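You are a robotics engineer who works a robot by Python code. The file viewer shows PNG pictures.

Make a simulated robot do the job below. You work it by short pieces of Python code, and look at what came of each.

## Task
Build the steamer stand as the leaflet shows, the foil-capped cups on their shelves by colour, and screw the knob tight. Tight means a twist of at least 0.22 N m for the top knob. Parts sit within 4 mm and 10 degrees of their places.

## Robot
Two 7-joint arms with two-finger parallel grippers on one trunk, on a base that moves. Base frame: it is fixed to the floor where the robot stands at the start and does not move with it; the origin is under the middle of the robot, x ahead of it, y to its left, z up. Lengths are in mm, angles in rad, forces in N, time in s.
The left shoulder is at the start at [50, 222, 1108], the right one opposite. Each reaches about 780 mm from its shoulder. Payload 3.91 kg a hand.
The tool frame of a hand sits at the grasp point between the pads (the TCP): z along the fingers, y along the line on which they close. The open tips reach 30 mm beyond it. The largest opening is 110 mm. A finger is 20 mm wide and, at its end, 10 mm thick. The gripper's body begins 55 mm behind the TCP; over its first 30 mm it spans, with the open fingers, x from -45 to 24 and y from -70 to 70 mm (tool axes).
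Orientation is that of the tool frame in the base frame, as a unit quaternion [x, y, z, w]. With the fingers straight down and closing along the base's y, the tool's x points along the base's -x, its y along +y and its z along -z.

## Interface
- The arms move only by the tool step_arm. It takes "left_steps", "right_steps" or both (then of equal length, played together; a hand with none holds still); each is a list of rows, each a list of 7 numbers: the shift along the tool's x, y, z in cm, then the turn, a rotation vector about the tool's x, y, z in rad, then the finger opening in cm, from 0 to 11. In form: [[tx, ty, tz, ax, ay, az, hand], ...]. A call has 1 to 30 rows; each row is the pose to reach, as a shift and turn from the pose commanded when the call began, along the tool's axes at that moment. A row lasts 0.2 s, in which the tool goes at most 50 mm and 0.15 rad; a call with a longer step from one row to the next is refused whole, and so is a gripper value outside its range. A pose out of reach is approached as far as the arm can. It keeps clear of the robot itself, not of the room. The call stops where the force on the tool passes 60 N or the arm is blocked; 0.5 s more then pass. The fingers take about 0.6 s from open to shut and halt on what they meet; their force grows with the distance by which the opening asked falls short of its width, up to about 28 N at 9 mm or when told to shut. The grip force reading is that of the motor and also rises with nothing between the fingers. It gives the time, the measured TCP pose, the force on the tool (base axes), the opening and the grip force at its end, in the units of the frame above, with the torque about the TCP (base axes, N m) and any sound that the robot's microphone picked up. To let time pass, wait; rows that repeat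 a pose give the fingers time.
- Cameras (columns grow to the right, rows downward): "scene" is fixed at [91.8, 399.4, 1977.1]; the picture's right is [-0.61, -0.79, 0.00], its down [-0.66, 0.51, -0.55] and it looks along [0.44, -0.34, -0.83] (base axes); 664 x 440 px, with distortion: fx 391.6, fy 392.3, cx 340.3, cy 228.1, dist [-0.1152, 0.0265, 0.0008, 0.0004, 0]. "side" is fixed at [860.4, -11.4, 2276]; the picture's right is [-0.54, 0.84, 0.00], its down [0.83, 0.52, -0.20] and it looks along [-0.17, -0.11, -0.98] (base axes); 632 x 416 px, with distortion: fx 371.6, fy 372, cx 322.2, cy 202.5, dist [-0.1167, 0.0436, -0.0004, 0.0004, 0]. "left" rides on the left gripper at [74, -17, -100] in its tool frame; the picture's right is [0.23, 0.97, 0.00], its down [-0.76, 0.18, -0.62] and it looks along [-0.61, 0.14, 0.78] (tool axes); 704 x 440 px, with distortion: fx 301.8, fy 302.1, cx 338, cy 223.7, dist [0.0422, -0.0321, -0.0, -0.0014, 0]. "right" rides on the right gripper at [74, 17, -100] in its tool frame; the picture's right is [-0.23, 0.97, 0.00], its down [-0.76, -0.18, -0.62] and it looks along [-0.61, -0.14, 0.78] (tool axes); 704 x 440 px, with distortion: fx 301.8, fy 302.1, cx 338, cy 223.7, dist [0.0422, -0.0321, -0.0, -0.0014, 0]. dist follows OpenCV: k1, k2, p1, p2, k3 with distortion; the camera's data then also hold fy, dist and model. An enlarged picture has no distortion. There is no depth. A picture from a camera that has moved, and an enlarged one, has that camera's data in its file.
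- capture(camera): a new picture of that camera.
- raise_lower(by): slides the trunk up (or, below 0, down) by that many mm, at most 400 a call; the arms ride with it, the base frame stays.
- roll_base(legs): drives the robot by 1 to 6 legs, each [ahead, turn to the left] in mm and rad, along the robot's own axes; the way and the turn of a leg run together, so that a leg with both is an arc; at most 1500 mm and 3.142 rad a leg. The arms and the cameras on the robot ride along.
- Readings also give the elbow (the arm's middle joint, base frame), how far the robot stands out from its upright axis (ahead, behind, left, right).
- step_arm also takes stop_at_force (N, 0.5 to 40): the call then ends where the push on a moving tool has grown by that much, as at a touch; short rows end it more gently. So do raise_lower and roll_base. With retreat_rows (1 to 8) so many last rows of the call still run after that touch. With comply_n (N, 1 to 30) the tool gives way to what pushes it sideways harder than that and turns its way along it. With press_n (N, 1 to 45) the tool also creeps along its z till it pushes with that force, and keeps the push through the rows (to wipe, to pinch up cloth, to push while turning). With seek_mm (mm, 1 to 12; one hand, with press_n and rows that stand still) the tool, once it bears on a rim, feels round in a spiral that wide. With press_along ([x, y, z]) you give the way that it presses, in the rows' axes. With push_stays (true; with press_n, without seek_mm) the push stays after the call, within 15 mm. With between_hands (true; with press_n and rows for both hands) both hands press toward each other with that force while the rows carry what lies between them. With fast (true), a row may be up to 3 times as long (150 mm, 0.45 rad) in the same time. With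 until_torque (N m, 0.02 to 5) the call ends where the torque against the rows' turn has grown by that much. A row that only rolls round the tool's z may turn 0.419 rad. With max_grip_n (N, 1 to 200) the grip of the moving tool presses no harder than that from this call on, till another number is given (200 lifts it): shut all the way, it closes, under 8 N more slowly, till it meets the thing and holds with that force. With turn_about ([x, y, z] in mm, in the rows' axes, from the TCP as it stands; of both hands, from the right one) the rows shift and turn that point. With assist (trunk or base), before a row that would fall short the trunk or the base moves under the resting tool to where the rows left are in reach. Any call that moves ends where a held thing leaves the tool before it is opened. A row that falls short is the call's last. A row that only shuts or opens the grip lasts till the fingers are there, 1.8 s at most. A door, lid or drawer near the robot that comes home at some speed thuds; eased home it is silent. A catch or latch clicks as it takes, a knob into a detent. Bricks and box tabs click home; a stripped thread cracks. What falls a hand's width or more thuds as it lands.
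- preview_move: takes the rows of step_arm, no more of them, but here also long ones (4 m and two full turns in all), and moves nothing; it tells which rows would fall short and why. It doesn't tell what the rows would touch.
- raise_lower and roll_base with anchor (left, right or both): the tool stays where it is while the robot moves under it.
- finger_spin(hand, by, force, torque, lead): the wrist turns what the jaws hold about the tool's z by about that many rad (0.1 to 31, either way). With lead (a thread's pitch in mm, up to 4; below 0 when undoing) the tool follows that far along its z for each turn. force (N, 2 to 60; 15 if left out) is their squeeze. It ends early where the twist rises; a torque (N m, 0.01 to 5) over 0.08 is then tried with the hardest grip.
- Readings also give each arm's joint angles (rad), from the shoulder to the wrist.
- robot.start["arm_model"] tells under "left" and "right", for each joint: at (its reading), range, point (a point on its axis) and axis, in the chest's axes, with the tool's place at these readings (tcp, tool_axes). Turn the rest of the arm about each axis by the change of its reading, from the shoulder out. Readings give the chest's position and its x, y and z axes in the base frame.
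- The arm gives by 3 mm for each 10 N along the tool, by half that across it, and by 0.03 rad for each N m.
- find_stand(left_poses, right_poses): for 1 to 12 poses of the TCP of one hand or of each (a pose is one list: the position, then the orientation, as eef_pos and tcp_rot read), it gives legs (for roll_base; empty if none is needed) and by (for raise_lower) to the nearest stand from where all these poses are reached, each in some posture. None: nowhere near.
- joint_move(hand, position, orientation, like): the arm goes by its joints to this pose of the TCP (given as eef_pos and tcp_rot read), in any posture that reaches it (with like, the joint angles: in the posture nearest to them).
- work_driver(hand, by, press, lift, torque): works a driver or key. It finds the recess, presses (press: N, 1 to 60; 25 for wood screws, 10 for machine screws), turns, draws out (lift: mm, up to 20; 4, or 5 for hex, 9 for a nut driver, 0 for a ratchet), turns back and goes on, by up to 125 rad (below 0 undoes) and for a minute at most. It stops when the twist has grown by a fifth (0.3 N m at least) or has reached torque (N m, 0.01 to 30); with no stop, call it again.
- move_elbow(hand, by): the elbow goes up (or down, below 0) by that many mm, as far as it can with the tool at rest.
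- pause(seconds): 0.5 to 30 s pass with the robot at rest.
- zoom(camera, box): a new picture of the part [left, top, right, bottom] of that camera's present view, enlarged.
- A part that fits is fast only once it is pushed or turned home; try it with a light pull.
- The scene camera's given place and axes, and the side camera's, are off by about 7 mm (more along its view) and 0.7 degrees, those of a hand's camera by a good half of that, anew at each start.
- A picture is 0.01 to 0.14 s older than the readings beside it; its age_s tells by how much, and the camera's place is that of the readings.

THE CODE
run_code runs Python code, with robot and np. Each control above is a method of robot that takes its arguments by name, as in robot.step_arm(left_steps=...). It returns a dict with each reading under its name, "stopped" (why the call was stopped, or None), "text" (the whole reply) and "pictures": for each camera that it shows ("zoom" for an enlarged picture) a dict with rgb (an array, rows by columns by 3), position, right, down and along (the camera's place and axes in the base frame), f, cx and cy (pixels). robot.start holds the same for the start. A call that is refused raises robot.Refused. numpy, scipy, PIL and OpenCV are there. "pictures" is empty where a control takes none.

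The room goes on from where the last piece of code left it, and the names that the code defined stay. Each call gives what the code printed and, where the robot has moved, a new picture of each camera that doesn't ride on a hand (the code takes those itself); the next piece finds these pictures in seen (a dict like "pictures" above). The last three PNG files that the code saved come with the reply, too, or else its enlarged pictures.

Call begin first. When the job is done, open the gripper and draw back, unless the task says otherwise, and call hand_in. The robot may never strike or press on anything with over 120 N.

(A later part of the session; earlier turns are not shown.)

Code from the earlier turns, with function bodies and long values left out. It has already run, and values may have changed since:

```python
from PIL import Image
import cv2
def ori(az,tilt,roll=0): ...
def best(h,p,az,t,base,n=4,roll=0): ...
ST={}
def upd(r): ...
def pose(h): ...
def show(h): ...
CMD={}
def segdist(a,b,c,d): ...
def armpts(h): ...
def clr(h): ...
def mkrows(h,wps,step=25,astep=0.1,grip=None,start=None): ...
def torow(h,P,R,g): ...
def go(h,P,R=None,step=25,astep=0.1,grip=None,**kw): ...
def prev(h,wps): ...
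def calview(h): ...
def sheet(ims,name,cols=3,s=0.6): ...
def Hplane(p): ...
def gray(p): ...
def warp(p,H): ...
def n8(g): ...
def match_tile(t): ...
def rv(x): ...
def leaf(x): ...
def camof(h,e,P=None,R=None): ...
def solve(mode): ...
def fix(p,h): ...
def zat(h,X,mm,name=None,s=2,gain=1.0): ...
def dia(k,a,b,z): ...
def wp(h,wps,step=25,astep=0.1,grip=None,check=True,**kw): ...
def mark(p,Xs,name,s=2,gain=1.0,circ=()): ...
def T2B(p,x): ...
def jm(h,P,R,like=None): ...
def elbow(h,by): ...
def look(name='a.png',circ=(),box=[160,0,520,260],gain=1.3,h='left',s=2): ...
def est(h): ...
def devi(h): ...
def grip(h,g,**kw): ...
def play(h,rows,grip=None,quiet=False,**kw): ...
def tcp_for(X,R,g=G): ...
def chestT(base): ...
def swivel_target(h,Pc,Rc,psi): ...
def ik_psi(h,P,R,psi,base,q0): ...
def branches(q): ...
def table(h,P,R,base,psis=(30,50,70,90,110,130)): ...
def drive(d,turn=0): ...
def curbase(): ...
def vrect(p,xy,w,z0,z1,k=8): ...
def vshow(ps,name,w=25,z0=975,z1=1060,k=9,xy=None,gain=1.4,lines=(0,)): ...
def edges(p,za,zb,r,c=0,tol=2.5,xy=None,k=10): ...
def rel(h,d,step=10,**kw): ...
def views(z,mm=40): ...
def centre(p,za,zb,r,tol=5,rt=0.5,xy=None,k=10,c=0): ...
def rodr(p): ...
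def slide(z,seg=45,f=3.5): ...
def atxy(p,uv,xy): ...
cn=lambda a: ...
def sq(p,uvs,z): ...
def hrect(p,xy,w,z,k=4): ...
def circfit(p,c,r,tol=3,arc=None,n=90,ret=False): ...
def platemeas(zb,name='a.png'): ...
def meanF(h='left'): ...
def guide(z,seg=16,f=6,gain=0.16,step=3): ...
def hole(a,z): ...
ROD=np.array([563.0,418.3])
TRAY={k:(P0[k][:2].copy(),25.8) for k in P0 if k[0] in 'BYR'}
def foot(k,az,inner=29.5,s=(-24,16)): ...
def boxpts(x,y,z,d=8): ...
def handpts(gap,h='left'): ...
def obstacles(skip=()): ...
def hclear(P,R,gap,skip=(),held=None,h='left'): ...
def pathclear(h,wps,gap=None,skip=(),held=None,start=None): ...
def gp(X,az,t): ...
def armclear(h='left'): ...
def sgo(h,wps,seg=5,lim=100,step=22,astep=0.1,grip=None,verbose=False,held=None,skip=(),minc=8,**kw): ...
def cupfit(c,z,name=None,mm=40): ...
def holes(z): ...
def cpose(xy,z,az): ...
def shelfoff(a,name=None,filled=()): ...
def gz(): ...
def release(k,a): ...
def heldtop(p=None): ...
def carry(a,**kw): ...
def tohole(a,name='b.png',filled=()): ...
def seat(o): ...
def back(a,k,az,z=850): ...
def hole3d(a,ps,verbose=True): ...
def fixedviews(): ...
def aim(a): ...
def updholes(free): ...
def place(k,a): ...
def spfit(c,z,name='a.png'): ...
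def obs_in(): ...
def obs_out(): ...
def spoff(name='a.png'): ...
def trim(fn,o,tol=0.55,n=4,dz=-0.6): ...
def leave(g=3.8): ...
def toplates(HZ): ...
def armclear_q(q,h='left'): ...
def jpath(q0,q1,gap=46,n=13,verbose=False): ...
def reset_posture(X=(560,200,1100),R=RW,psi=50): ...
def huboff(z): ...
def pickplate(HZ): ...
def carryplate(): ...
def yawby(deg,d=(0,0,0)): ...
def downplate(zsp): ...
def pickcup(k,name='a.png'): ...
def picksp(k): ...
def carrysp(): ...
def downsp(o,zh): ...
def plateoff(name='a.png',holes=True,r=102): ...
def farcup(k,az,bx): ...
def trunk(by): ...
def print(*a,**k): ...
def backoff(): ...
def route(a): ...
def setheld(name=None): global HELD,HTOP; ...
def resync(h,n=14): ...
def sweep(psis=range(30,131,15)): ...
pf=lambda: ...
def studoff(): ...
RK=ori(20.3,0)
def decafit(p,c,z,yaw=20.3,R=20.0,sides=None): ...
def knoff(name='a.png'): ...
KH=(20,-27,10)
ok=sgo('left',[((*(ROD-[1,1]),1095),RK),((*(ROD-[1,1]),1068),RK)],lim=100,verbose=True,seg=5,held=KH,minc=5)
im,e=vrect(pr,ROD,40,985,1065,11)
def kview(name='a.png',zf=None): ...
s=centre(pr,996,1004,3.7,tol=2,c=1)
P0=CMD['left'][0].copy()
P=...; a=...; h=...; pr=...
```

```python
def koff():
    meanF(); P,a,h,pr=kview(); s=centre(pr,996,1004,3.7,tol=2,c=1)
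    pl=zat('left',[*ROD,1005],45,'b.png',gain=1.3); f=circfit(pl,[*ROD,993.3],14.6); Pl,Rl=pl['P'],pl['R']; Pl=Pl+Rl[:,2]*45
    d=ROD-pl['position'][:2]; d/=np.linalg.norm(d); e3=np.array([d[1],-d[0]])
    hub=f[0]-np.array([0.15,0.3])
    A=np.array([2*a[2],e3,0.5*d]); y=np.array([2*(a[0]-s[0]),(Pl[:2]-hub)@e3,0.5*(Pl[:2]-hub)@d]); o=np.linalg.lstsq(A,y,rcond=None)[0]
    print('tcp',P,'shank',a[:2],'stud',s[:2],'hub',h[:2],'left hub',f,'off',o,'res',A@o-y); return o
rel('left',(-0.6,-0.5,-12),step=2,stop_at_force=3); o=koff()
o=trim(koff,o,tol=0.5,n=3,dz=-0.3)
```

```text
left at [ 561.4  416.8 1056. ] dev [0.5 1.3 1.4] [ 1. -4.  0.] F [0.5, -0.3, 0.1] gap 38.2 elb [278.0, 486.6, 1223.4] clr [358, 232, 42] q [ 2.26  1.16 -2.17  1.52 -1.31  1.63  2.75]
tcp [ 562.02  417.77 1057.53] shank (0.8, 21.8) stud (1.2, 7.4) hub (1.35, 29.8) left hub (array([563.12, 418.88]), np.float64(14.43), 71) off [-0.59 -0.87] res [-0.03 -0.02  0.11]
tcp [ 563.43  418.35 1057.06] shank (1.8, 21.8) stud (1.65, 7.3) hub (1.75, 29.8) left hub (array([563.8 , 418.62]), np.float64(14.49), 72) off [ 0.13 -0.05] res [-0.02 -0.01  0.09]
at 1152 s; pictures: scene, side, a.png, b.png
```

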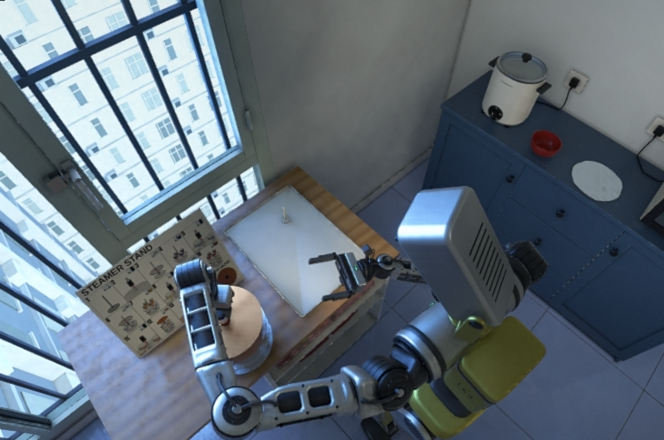

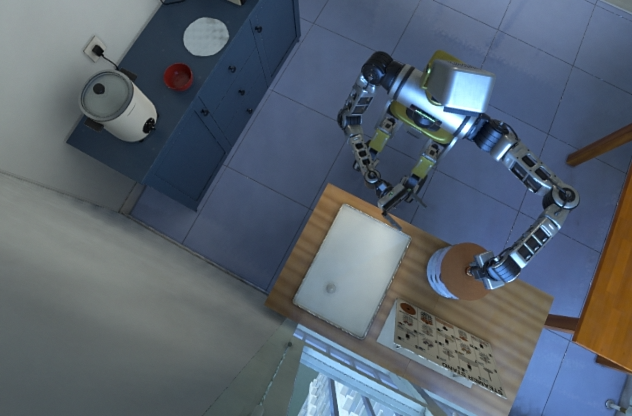

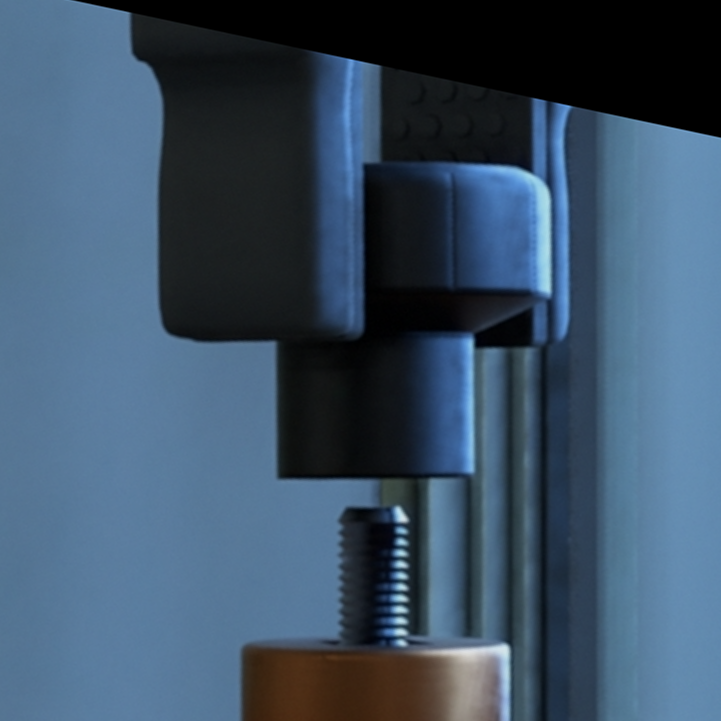

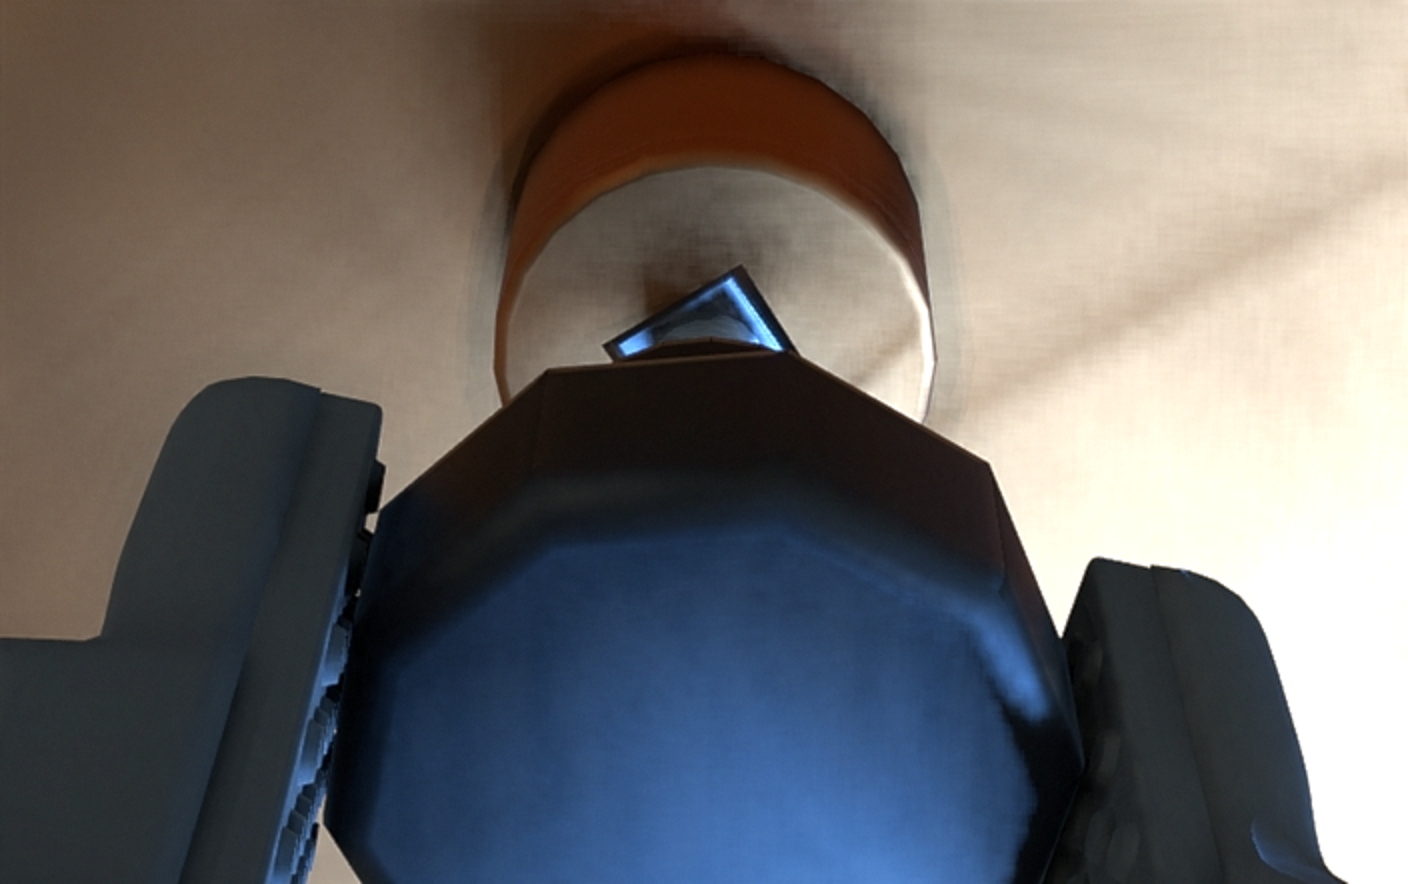

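```python
ok=rel('left',(0,0,-17),step=0.7,stop_at_force=3); print(ok,meanF(),ST['left_wrist_torque']); o=koff(); print(ST['text'])
```

```text
touch in row 9 at [ 562.38  419.48 1053.92] cmd [ 561.78  417.37 1053.92] F [-0.8, -0.4, 1.3] T [-0.02, 0.03, -0.02] ['stops so far: 1']
False [-0.16 -0.54  0.18] [-0.02, -0.03, -0.01]
tcp [ 562.43  419.48 1054.02] shank (2.1, 21.8) stud (1.55, 7.3) hub (1.75, 29.8) left hub (array([561.6 , 418.96]), np.float64(14.52), 73) off [0.77 0.97] res [ 0.06  0.04 -0.22]
time_s: 1155.6
left_eef_pos: [561.3, 419.3, 1053.2]
left_tcp_rot: [0.342, 0.94, 0.001, 0.002]
left_contact_force: [-0.2, -0.9, -0.1]
left_mean force: [-0.2, -0.4, 0.21]
left_wrist_torque: [0.0, 0.01, -0.01]
left_finger_gap: 38.2
left_grasp_force: 28.4
left_joint angles: [2.253, 1.155, -2.169, 1.517, -1.316, 1.621, 2.744]
left_elbow: [281.6, 486.6, 1222.0]
right_eef_pos: [499.8, 130.0, 975.1]
right_tcp_rot: [0.486, 0.354, 0.648, -0.468]
right_contact_force: [0.4, 0.6, 0.4]
right_mean force: [0.24, -0.22, -0.18]
right_wrist_torque: [-0.02, -0.04, -0.04]
right_finger_gap: 110.1
right_grasp_force: 0.1
right_joint angles: [0.279, 0.159, -0.831, 1.772, -1.15, 0.37, -1.569]
right_elbow: [254.4, -255.0, 865.1]
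trunk travel left (down, up): [-389.0, 94.0]
robot x, y, heading: [115.5, 0.3, -0.012]
stands out: [497.0, 293.0, 551.0, 317.0]
chest position: [112.9, -0.3, 1146.4]
chest axes: [[0.9999, -0.012, 0.0], [0.012, 0.9999, 0.0], [0.0, 0.0, 1.0]]
stops so far: 1
at 1156 s; pictures: scene, side, a.png, b.png
```

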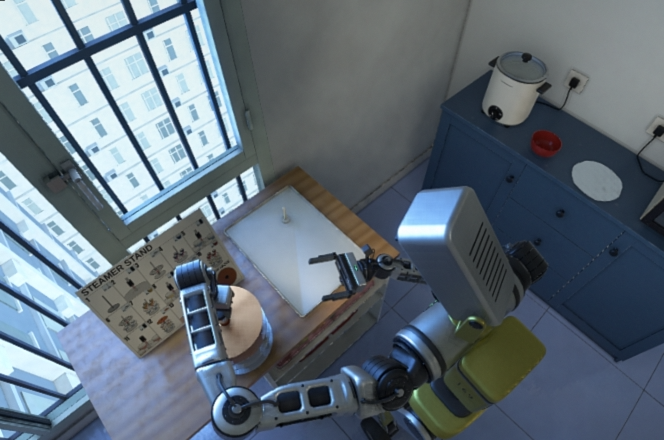

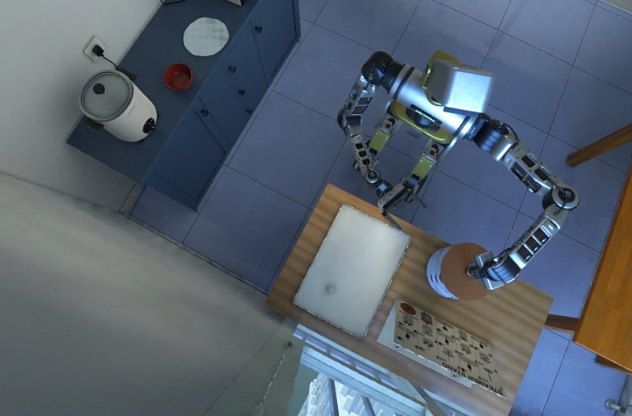

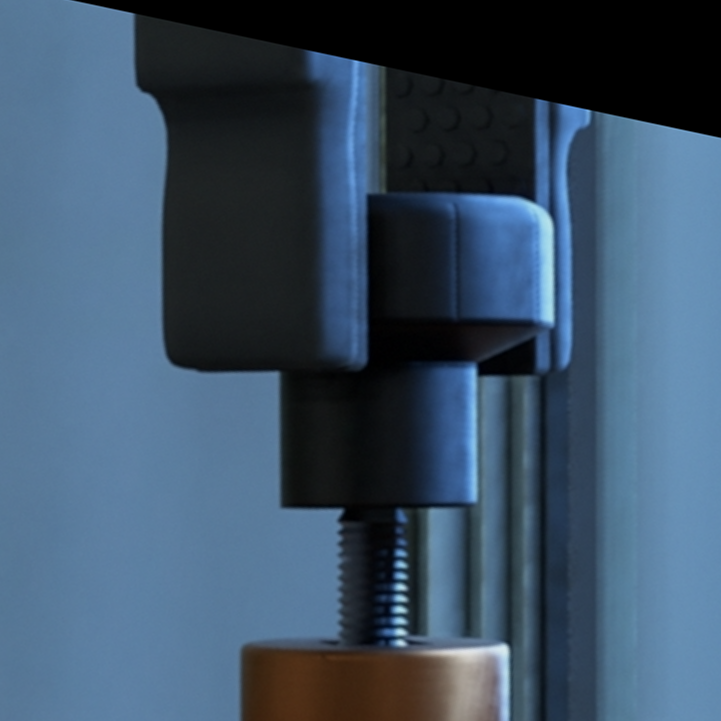

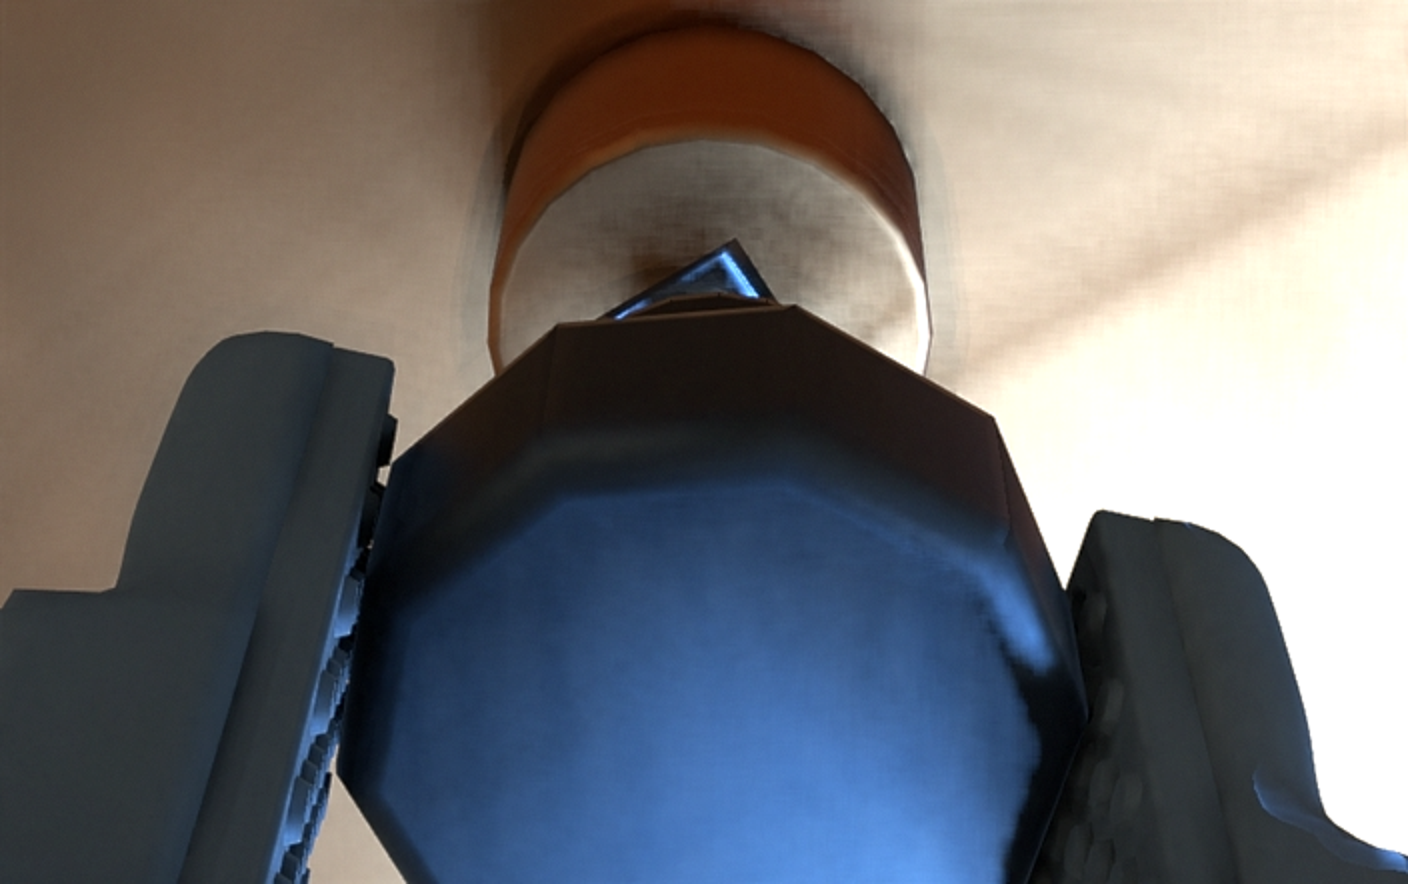

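```python
rel('left',(-0.45,-0.55,0.0),quiet=True); o=koff()
o=trim(koff,o,tol=0.5,n=2,dz=0)
def raw(rows,**kw):
    r=upd(robot.step_arm(left_steps=[[float(x) for x in w] for w in rows],**kw))
    ex=[l for l in r['text'].split('\n') if not l.startswith(('left_','right_','chest','trunk tr','robot x','stands','time_s','right joints allow'))]
    print(ex,'pos',r['left_eef_pos'],'F',r['left_contact_force'],'T',r['left_wrist_torque'],'gap',r['left_finger_gap'],'q7',r['left_joint angles'][6]); return r
r=raw([[0,0,0,0,0,0,0]]*6,press_n=4); print(est('left')[0]); P,a,h,pr=kview(); print(a,h)
```

```text
tcp [ 562.42  418.91 1053.59] shank (1.7, 21.8) stud (1.6, 7.4) hub (1.75, 29.8) left hub (array([562.45, 419.69]), np.float64(14.15), 76) off [ 0.05 -0.37] res [ 0.04  0.03 -0.15]
["left joints allow a turn about the tool's z of: [5.76, -0.175]", 'stops so far: 1'] pos [562.4, 418.0, 1043.9] F [-0.1, 0.2, -1.0] T [0.03, 0.0, -0.02] gap 38.2 q7 2.751
[ 562.92  417.84 1044.74]
(1.8, 21.8, array([ 0.98, -0.19])) (1.75, 29.8, array([ 0.98, -0.19]))
at 1158 s; pictures: scene, side, b.png, a.png
```

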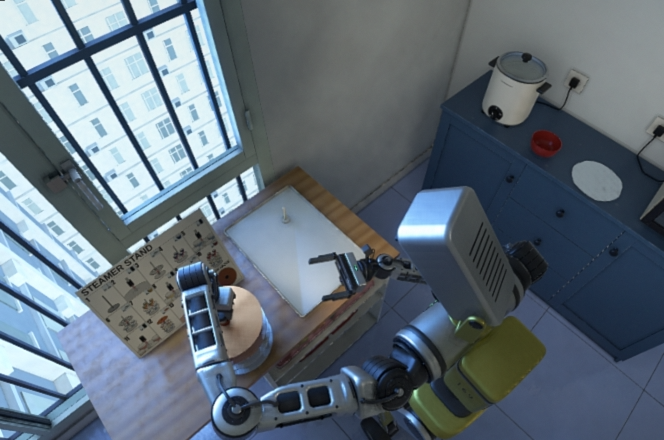

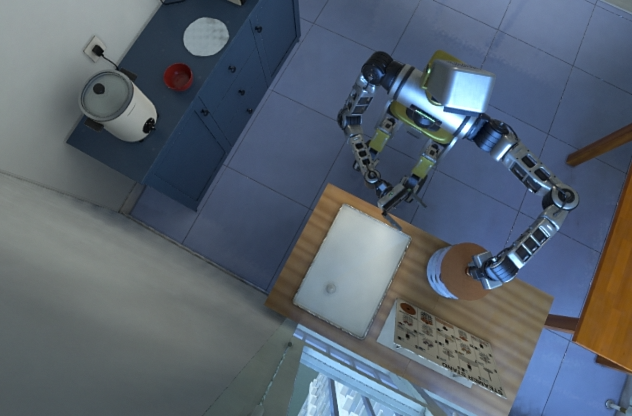

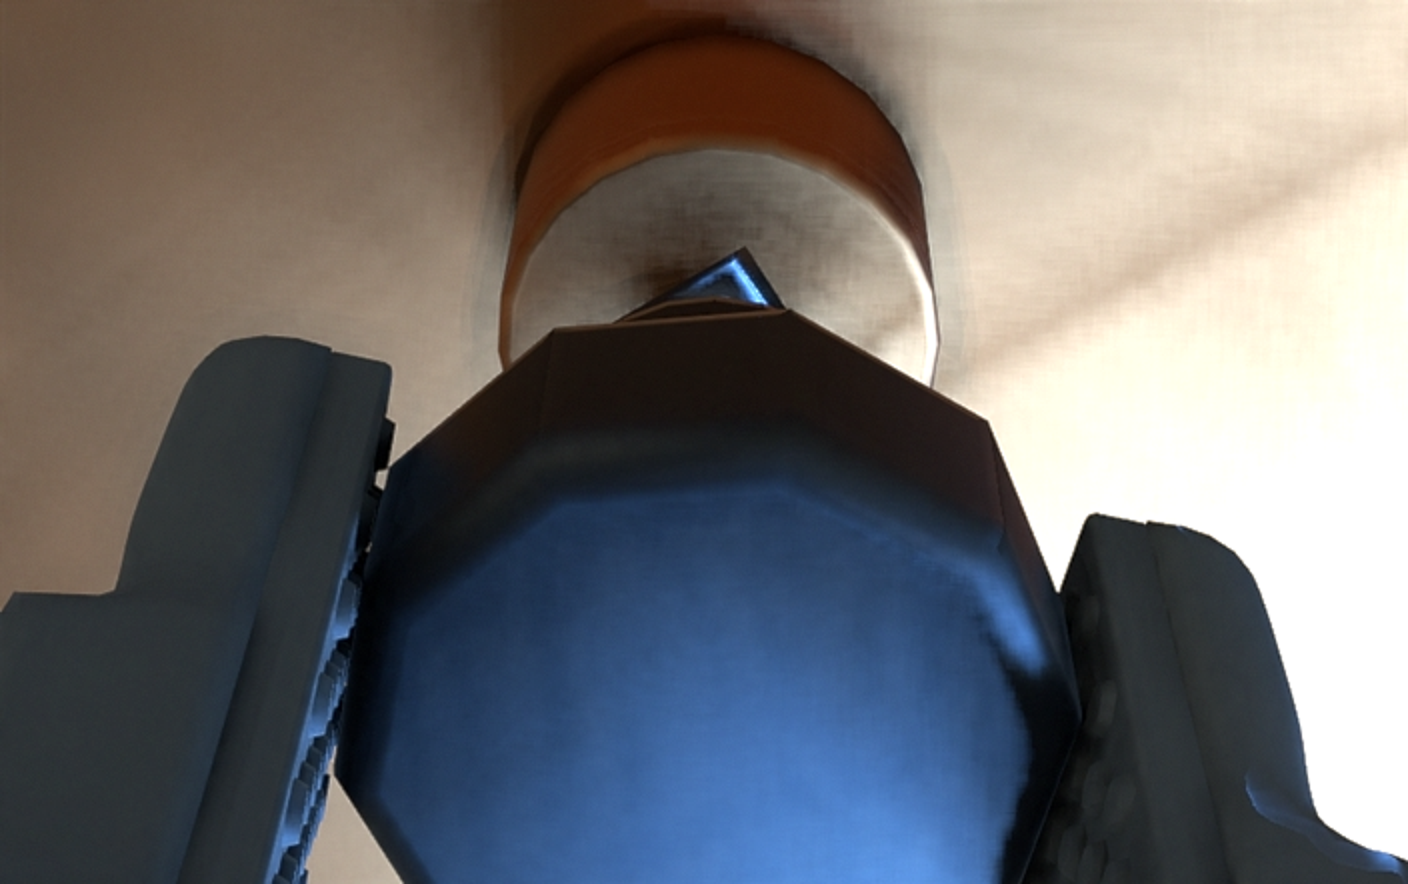

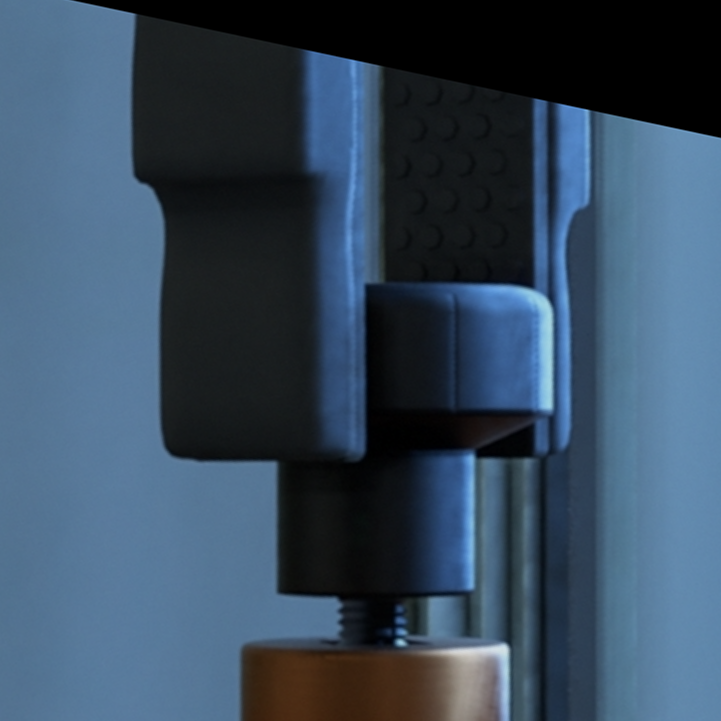

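```python
def kgap(name='a.png'):
    pr=zat('right',[*ROD,1005],30); k=14; im,e=vrect(pr,ROD,32,985,1035,k)
    if name: Image.fromarray(im).save(name)
    g=cv2.GaussianBlur(im.astype('float32').sum(2),(0,0),1.0)
    h=centre(pr,982,990,14.95,tol=4,c=1); cx=(h[0]+32)*k
    col=g[:,int(cx-10.2*k):int(cx-8.5*k)].mean(1); z=1035-np.arange(len(col))/k; d=np.gradient(np.log(col+30))
    m=(z>993.8)&(z<1007); zf=z[m][d[m].argmax()]
    return round(float(zf),2),h[0]
print(kgap(None))
r=raw([[0,0,0,0,0,0,0]]*6,press_n=4); print(est('left')[0],meanF(),kgap())
```

```text
(999.0, 1.75)
["left joints allow a turn about the tool's z of: [5.76, -0.175]", 'stops so far: 1'] pos [561.4, 418.6, 1042.4] F [-1.5, -1.6, 2.9] T [-0.06, 0.06, 0.03] gap 38.2 q7 2.749
[ 561.71  418.29 1043.05] [-1.84 -1.02  3.57] (997.64, 0.95)
at 1160 s; pictures: scene, side, a.png
```

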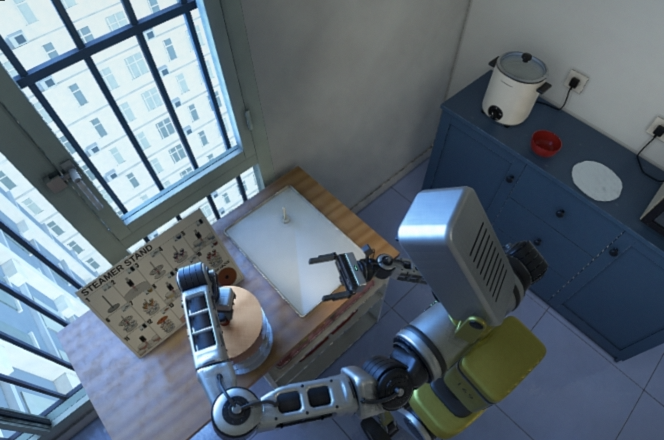

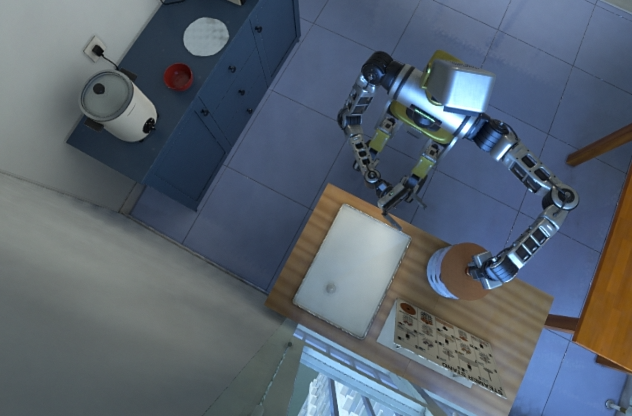

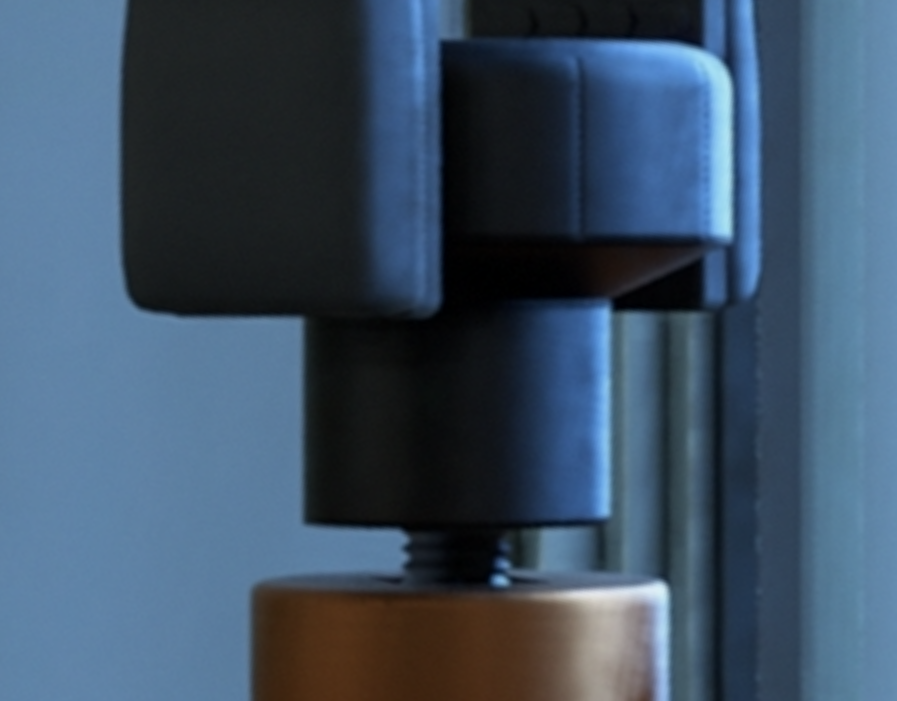

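```python
def turn(a,step=0.15,**kw):
    n=int(np.ceil(abs(a)/step)); return raw([[0,0,0,0,0,a*(i+1)/n,0] for i in range(n)],**kw)
r=turn(2.7,press_n=3,until_torque=0.12); print(est('left')[0],meanF(),kgap())
if not r['stopped']:
    r=turn(2.7,press_n=3,until_torque=0.12); print(est('left')[0],meanF(),kgap())
```

```text
["left joints allow a turn about the tool's z of: [2.967, -2.967]", 'stops so far: 1'] pos [561.7, 418.5, 1041.9] F [-2.3, -2.6, 2.8] T [-0.01, 0.01, 0.01] gap 38.2 q7 0.068
[ 562.29  418.3  1042.43] [-2.01 -2.71  3.6 ] (997.07, 0.85)
["left joints allow a turn about the tool's z of: [0.349, -5.585]", 'stops so far: 1'] pos [562.1, 417.3, 1042.7] F [-1.4, -2.1, 0.9] T [0.02, 0.01, 0.05] gap 38.2 q7 -2.628
[ 563.15  417.95 1042.57] [-1.71 -2.51  2.04] (996.57, 0.85)
at 1169 s; pictures: scene, side, a.png
```

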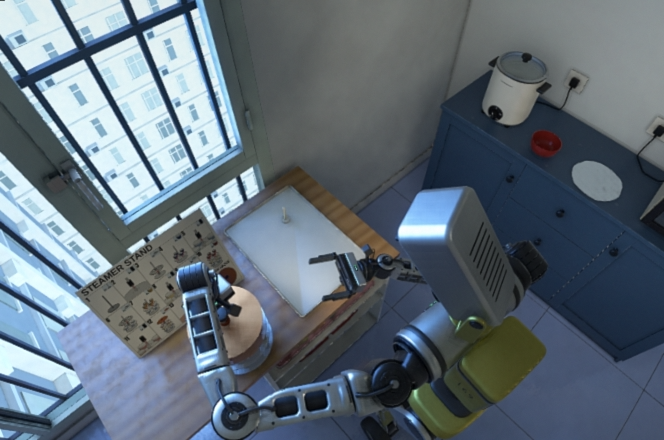

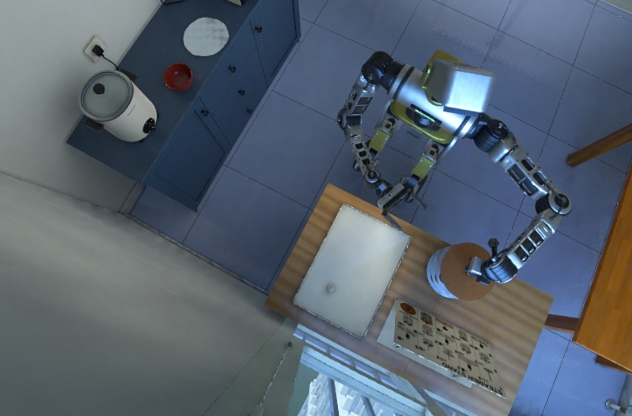

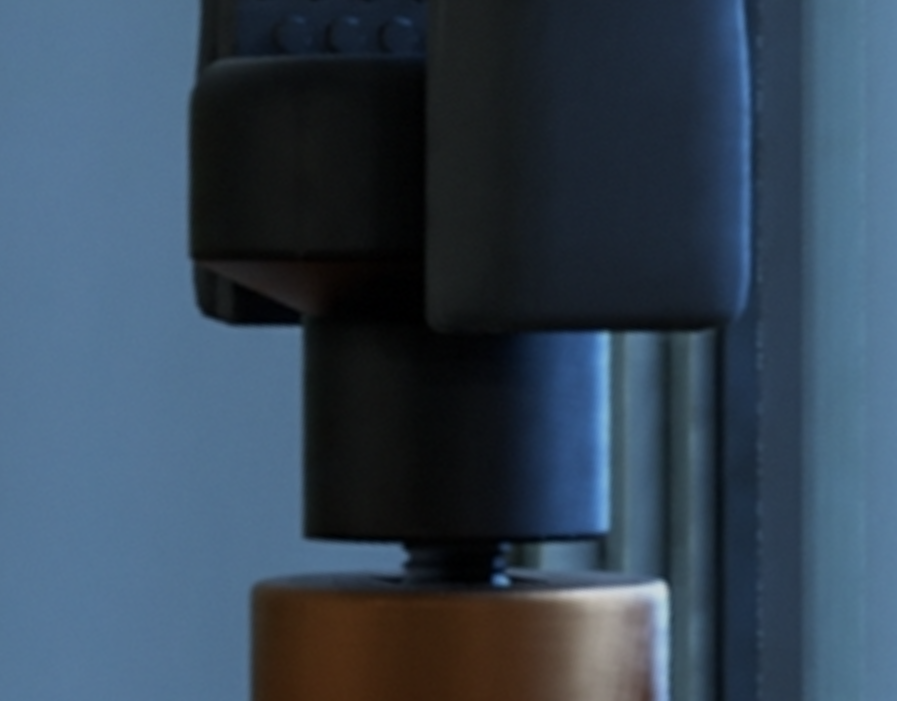

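```python
def shift(d,g=0):
    P,R=est('left'); t=R.T@np.array(d,float)/10; return raw([[*t,0,0,0,g]]*2)
def rewind(a=np.pi*1.6):
    raw([[0,0,0,0,0,0,5.0]])
    for k in range(2):
        n=10; raw([[0,0,0,0,0,-a/2*(i+1)/n,5.0] for i in range(n)])
def regrip():
    raw([[0,0,0,0,0,0,0]],max_grip_n=200); Fm=meanF(); print('after grip',Fm,ST['left_wrist_torque'],ST['left_finger_gap'])
    return Fm
REF0=zat('right',[*ROD,950],125)
shift((-0.3,-0.45,0.3)); print(meanF())
rewind(); print(est('left')[0],kgap())
pl=zat('left',[*ROD,1020],45,'b.png',gain=1.3); print(decafit(pl,ROD,996.6+31,yaw=np.degrees(np.arctan2(pl['R'][1,0],pl['R'][0,0]))),np.degrees(np.arctan2(pl['R'][1,0],pl['R'][0,0])),pl['P'])
```

```text
["left joints allow a turn about the tool's z of: [0.349, -5.585]", 'stops so far: 1'] pos [562.2, 417.2, 1042.7] F [-1.2, 1.1, 2.1] T [-0.01, 0.03, -0.04] gap 38.2 q7 -2.627
[-1.76  0.75  2.16]
["left joints allow a turn about the tool's z of: [0.349, -5.585]", 'stops so far: 1'] pos [564.2, 417.4, 1040.3] F [0.0, -0.2, 0.3] T [0.03, -0.01, -0.01] gap 50.0 q7 -2.627
["left joints allow a turn about the tool's z of: [2.793, -3.142]", 'stops so far: 1'] pos [563.8, 418.7, 1040.9] F [0.7, 0.5, 0.8] T [-0.02, -0.03, -0.01] gap 50.0 q7 -0.103
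["left joints allow a turn about the tool's z of: [5.411, -0.524]", 'stops so far: 1'] pos [562.7, 416.8, 1040.6] F [0.7, 0.2, -0.5] T [0.01, 0.02, -0.03] gap 50.0 q7 2.405
[ 563.46  416.75 1041.98] (996.36, 1.25)
(array([562.64, 417.73]), np.float64(119.91036149837055), 49, np.float64(0.2509998348012754)) 118.92126454641928 [ 563.46  416.75 1041.98]
at 1176 s; pictures: scene, side, a.png, b.png
```

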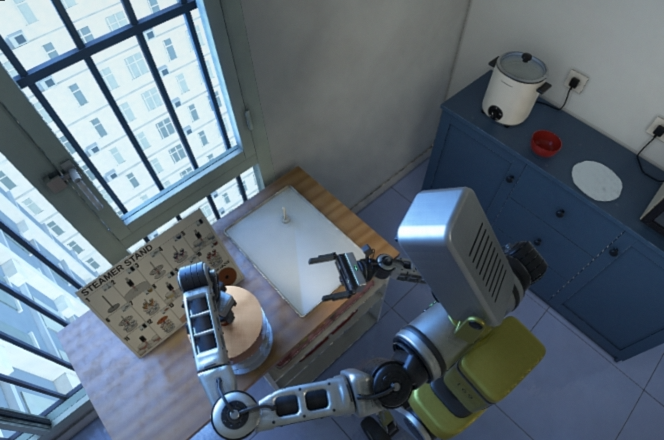

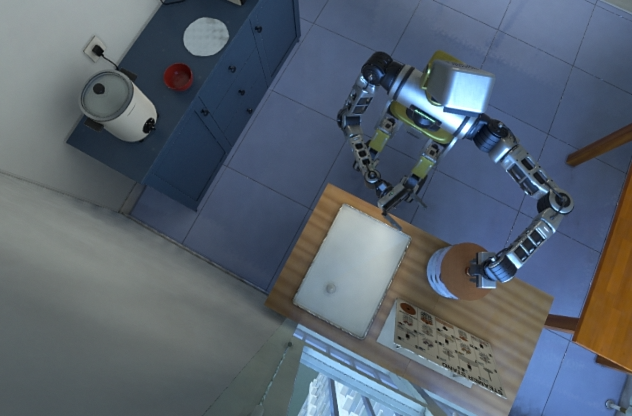

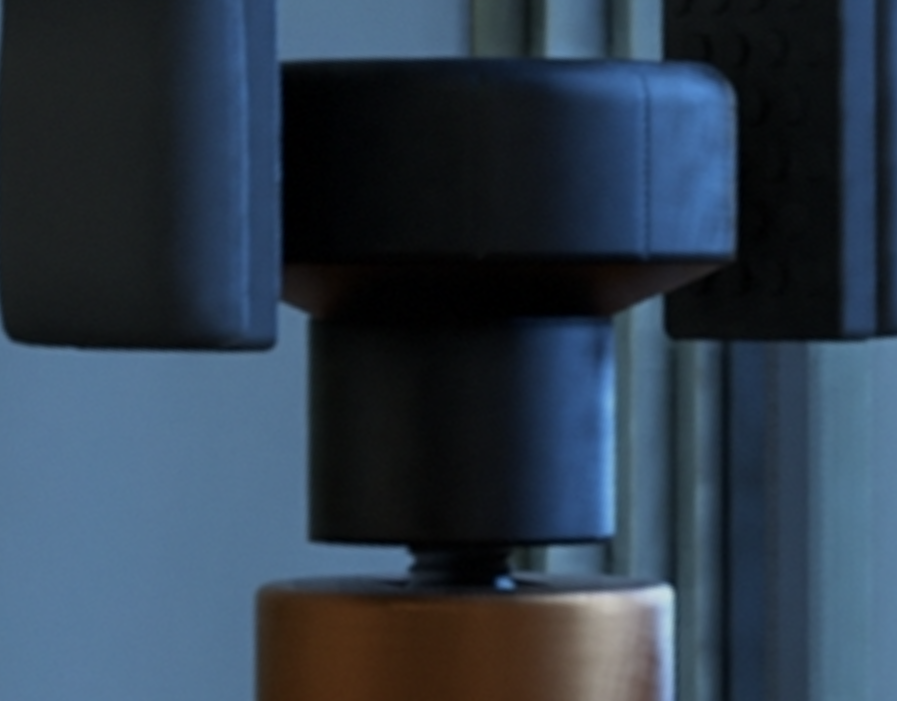

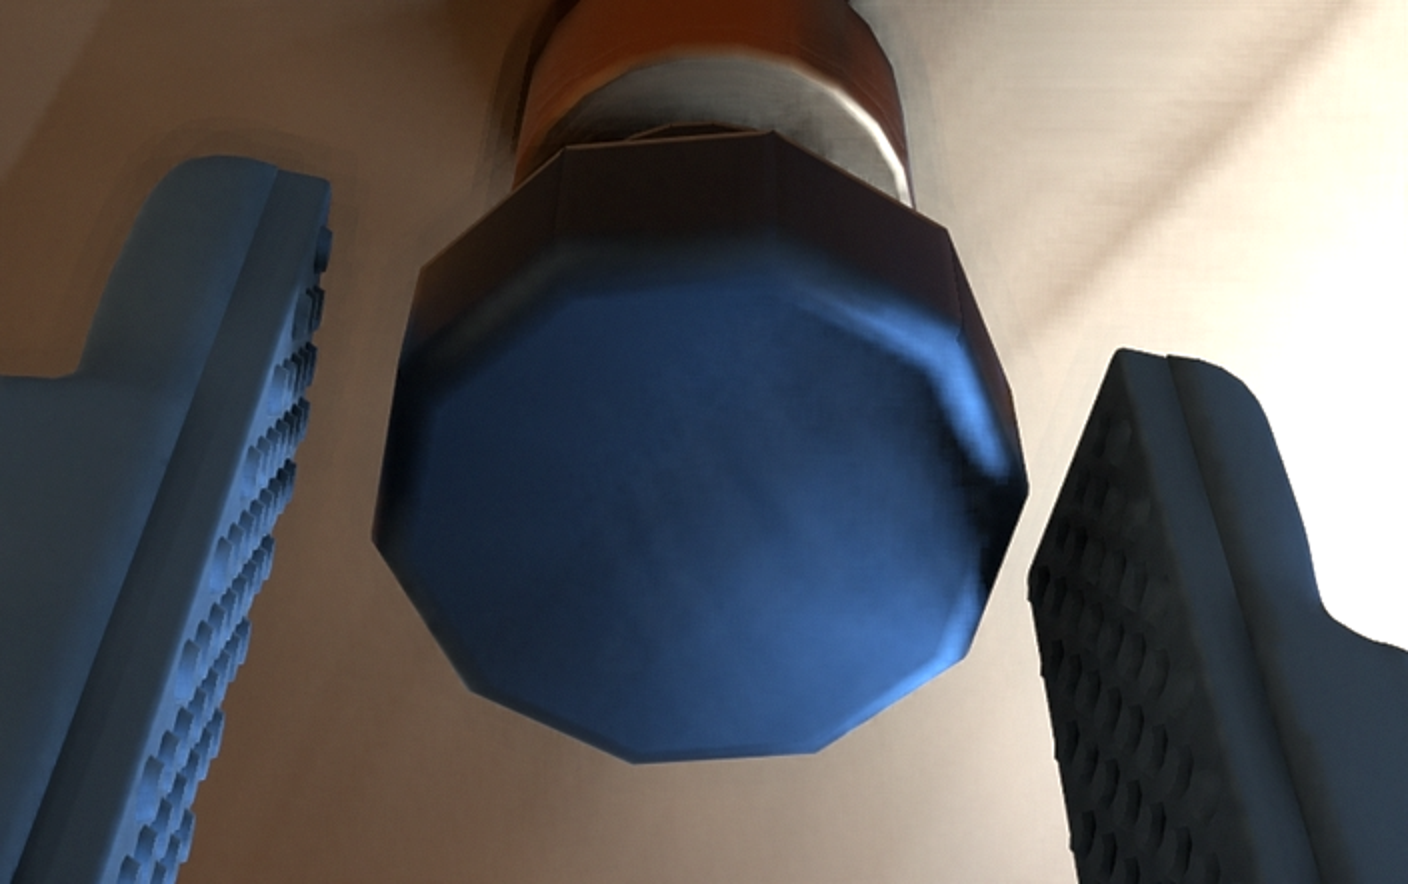

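```python
def recentre(zf):
    pl=zat('left',[*ROD,1020],45,'b.png',gain=1.3); az=np.degrees(np.arctan2(pl['R'][1,0],pl['R'][0,0]))
    f=decafit(pl,ROD,zf+31.3,yaw=az); d=f[0]-pl['P'][:2]; print('knob-tcp',d,'dyaw',f[1]-az,f[2:])
    return d,f[1]-az
shift((-0.4,0.5,0),g=5.0); recentre(996.4)
TOT=5.4
def stroke(lim=0.12):
    global TOT
    regrip()
    for k in range(2):
        q0=ST['left_joint angles'][6]; r=turn(np.pi*.8,press_n=3,until_torque=lim); TOT+=q0-ST['left_joint angles'][6]
        print(est('left')[0],meanF(),ST['left_wrist_torque'],kgap(),'total',round(TOT,2))
        if r['stopped']: return False
    return True
ok=stroke()
if ok:
    rewind(); d,dy=recentre(kgap()[0])
```

```text
["left joints allow a turn about the tool's z of: [5.411, -0.524]", 'stops so far: 1'] pos [561.4, 417.8, 1040.5] F [0.4, -0.7, -0.5] T [-0.01, -0.01, 0.01] gap 50.0 q7 2.402
knob-tcp [0.02 0.55] dyaw 0.6788930912739346 (50, np.float64(0.12382783144450131))
["left joints allow a turn about the tool's z of: [5.411, -0.524]", 'stops so far: 1'] pos [561.5, 417.9, 1040.6] F [0.1, 0.2, 0.1] T [0.0, 0.0, 0.0] gap 38.5 q7 2.402
after grip [0.02 0.24 0.3 ] [-0.02, -0.03, 0.02] 38.5
["left joints allow a turn about the tool's z of: [2.793, -2.967]", 'stops so far: 1'] pos [562.3, 418.9, 1040.3] F [-0.5, 0.9, 2.7] T [0.0, 0.0, 0.03] gap 38.5 q7 -0.108
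[ 562.21  418.51 1040.09] [-1.26  1.17  2.74] [-0.02, 0.0, 0.02] (995.79, 0.55) total 7.91
["left joints allow a turn about the tool's z of: [0.349, -5.585]", 'stops so far: 1'] pos [561.7, 419.1, 1038.9] F [2.6, 1.4, 3.3] T [-0.01, 0.02, 0.06] gap 38.5 q7 -2.62
[ 562.23  418.52 1039.29] [2.29 2.71 3.04] [0.01, -0.02, 0.0] (995.29, 0.65) total 10.42
["left joints allow a turn about the tool's z of: [0.349, -5.585]", 'stops so far: 1'] pos [561.5, 419.1, 1038.8] F [0.3, 0.0, -0.1] T [0.01, 0.0, -0.01] gap 50.1 q7 -2.625
["left joints allow a turn about the tool's z of: [2.793, -2.967]", 'stops so far: 1'] pos [562.9, 417.9, 1039.4] F [0.0, 0.4, 0.4] T [-0.01, 0.01, 0.03] gap 50.1 q7 -0.103
["left joints allow a turn about the tool's z of: [5.411, -0.524]", 'stops so far: 1'] pos [562.7, 418.1, 1037.7] F [-0.6, -0.6, 1.0] T [0.0, 0.01, -0.03] gap 50.1 q7 2.412
knob-tcp [ 0.32 -0.25] dyaw 0.20376540246542163 (50, np.float64(0.1241311358945558))
at 1192 s; pictures: scene, side, a.png, b.png
```

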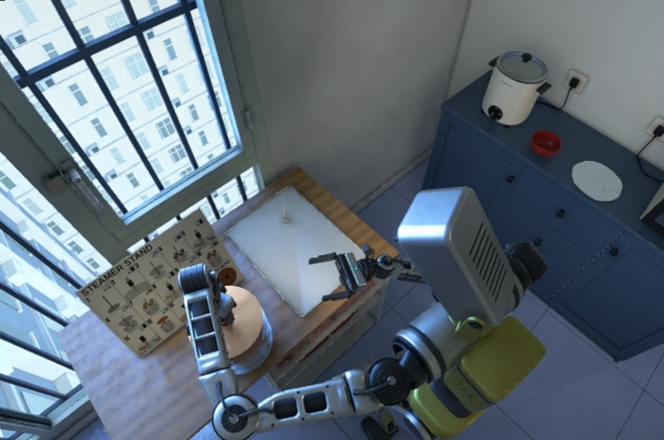

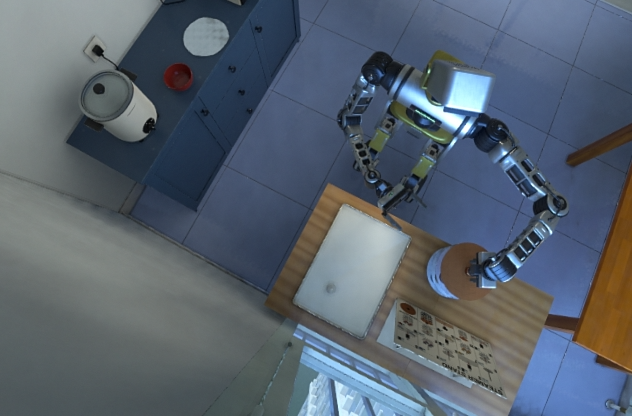

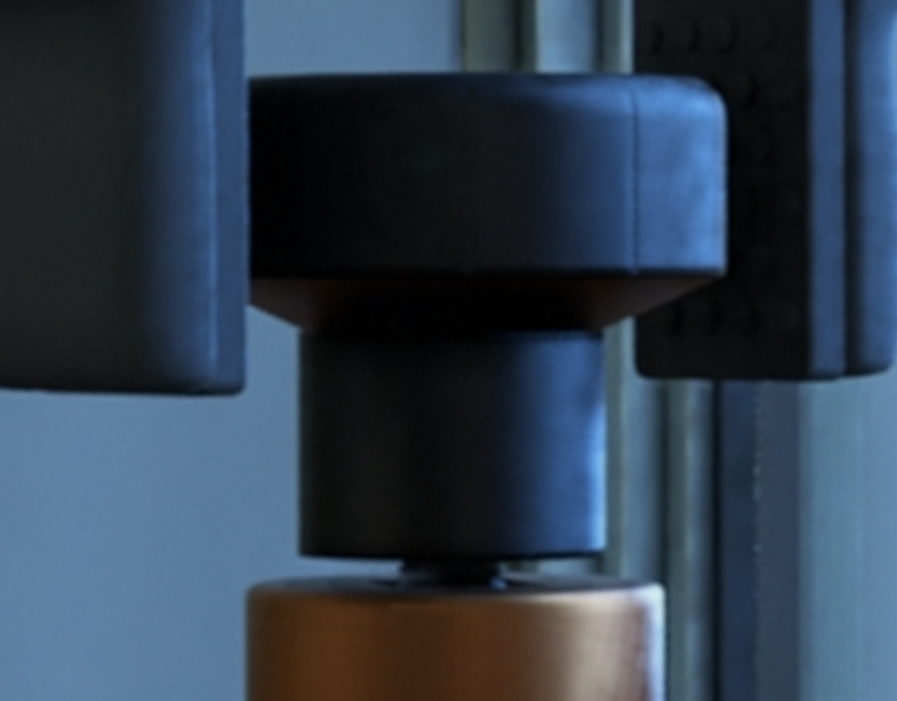

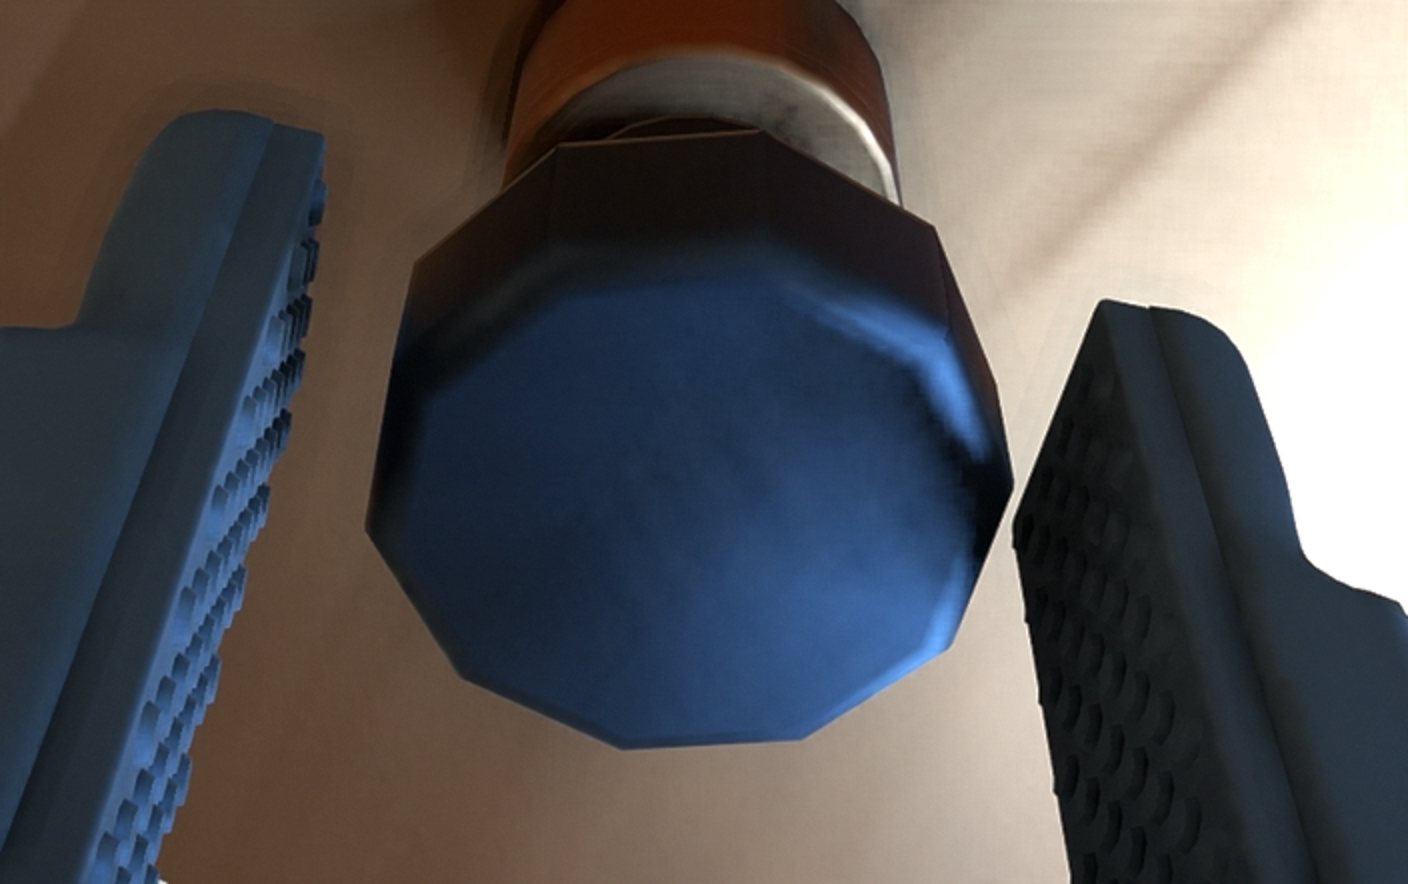

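```python
ok=stroke()
if ok:
    rewind(); d,dy=recentre(994.3)
    if np.linalg.norm(d)>0.6: shift((*(d*.6),0.5),g=5.0); recentre(994.3)
kgap()
```

```text
["left joints allow a turn about the tool's z of: [5.411, -0.524]", 'stops so far: 1'] pos [562.7, 418.2, 1038.0] F [0.3, -0.2, 0.2] T [-0.01, 0.0, -0.01] gap 38.1 q7 2.41
after grip [0.31 0.26 0.24] [0.03, -0.02, 0.01] 38.1
["left joints allow a turn about the tool's z of: [2.793, -2.967]", 'stops so far: 1'] pos [562.9, 418.1, 1037.5] F [0.8, -0.2, 2.9] T [-0.03, 0.0, 0.0] gap 38.1 q7 -0.11
[ 562.85  419.05 1038.38] [0.78 0.69 2.82] [0.0, -0.02, 0.06] (994.79, 0.55) total 12.94
["left joints allow a turn about the tool's z of: [0.349, -5.585]", 'stops so far: 1'] pos [561.9, 417.8, 1037.6] F [1.1, 0.4, 4.3] T [-0.01, -0.01, 0.04] gap 38.1 q7 -2.62
[ 561.45  418.2  1037.68] [0.95 0.79 3.2 ] [-0.02, 0.0, 0.01] (994.29, 0.55) total 15.45
["left joints allow a turn about the tool's z of: [0.349, -5.585]", 'stops so far: 1'] pos [561.5, 418.7, 1036.3] F [0.1, 0.8, 0.3] T [0.0, 0.02, -0.01] gap 50.4 q7 -2.613
["left joints allow a turn about the tool's z of: [2.793, -2.967]", 'stops so far: 1'] pos [563.0, 418.3, 1035.8] F [-0.5, -0.7, -0.3] T [-0.01, -0.02, 0.0] gap 50.4 q7 -0.099
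["left joints allow a turn about the tool's z of: [5.411, -0.524]", 'stops so far: 1'] pos [561.9, 418.4, 1036.5] F [-0.2, -0.1, 0.1] T [-0.02, -0.01, 0.04] gap 50.4 q7 2.414
knob-tcp [0.18 0.  ] dyaw 0.11852780087409087 (50, np.float64(0.14883451536951942))
at 1207 s; pictures: scene, side, b.png, a.png
```

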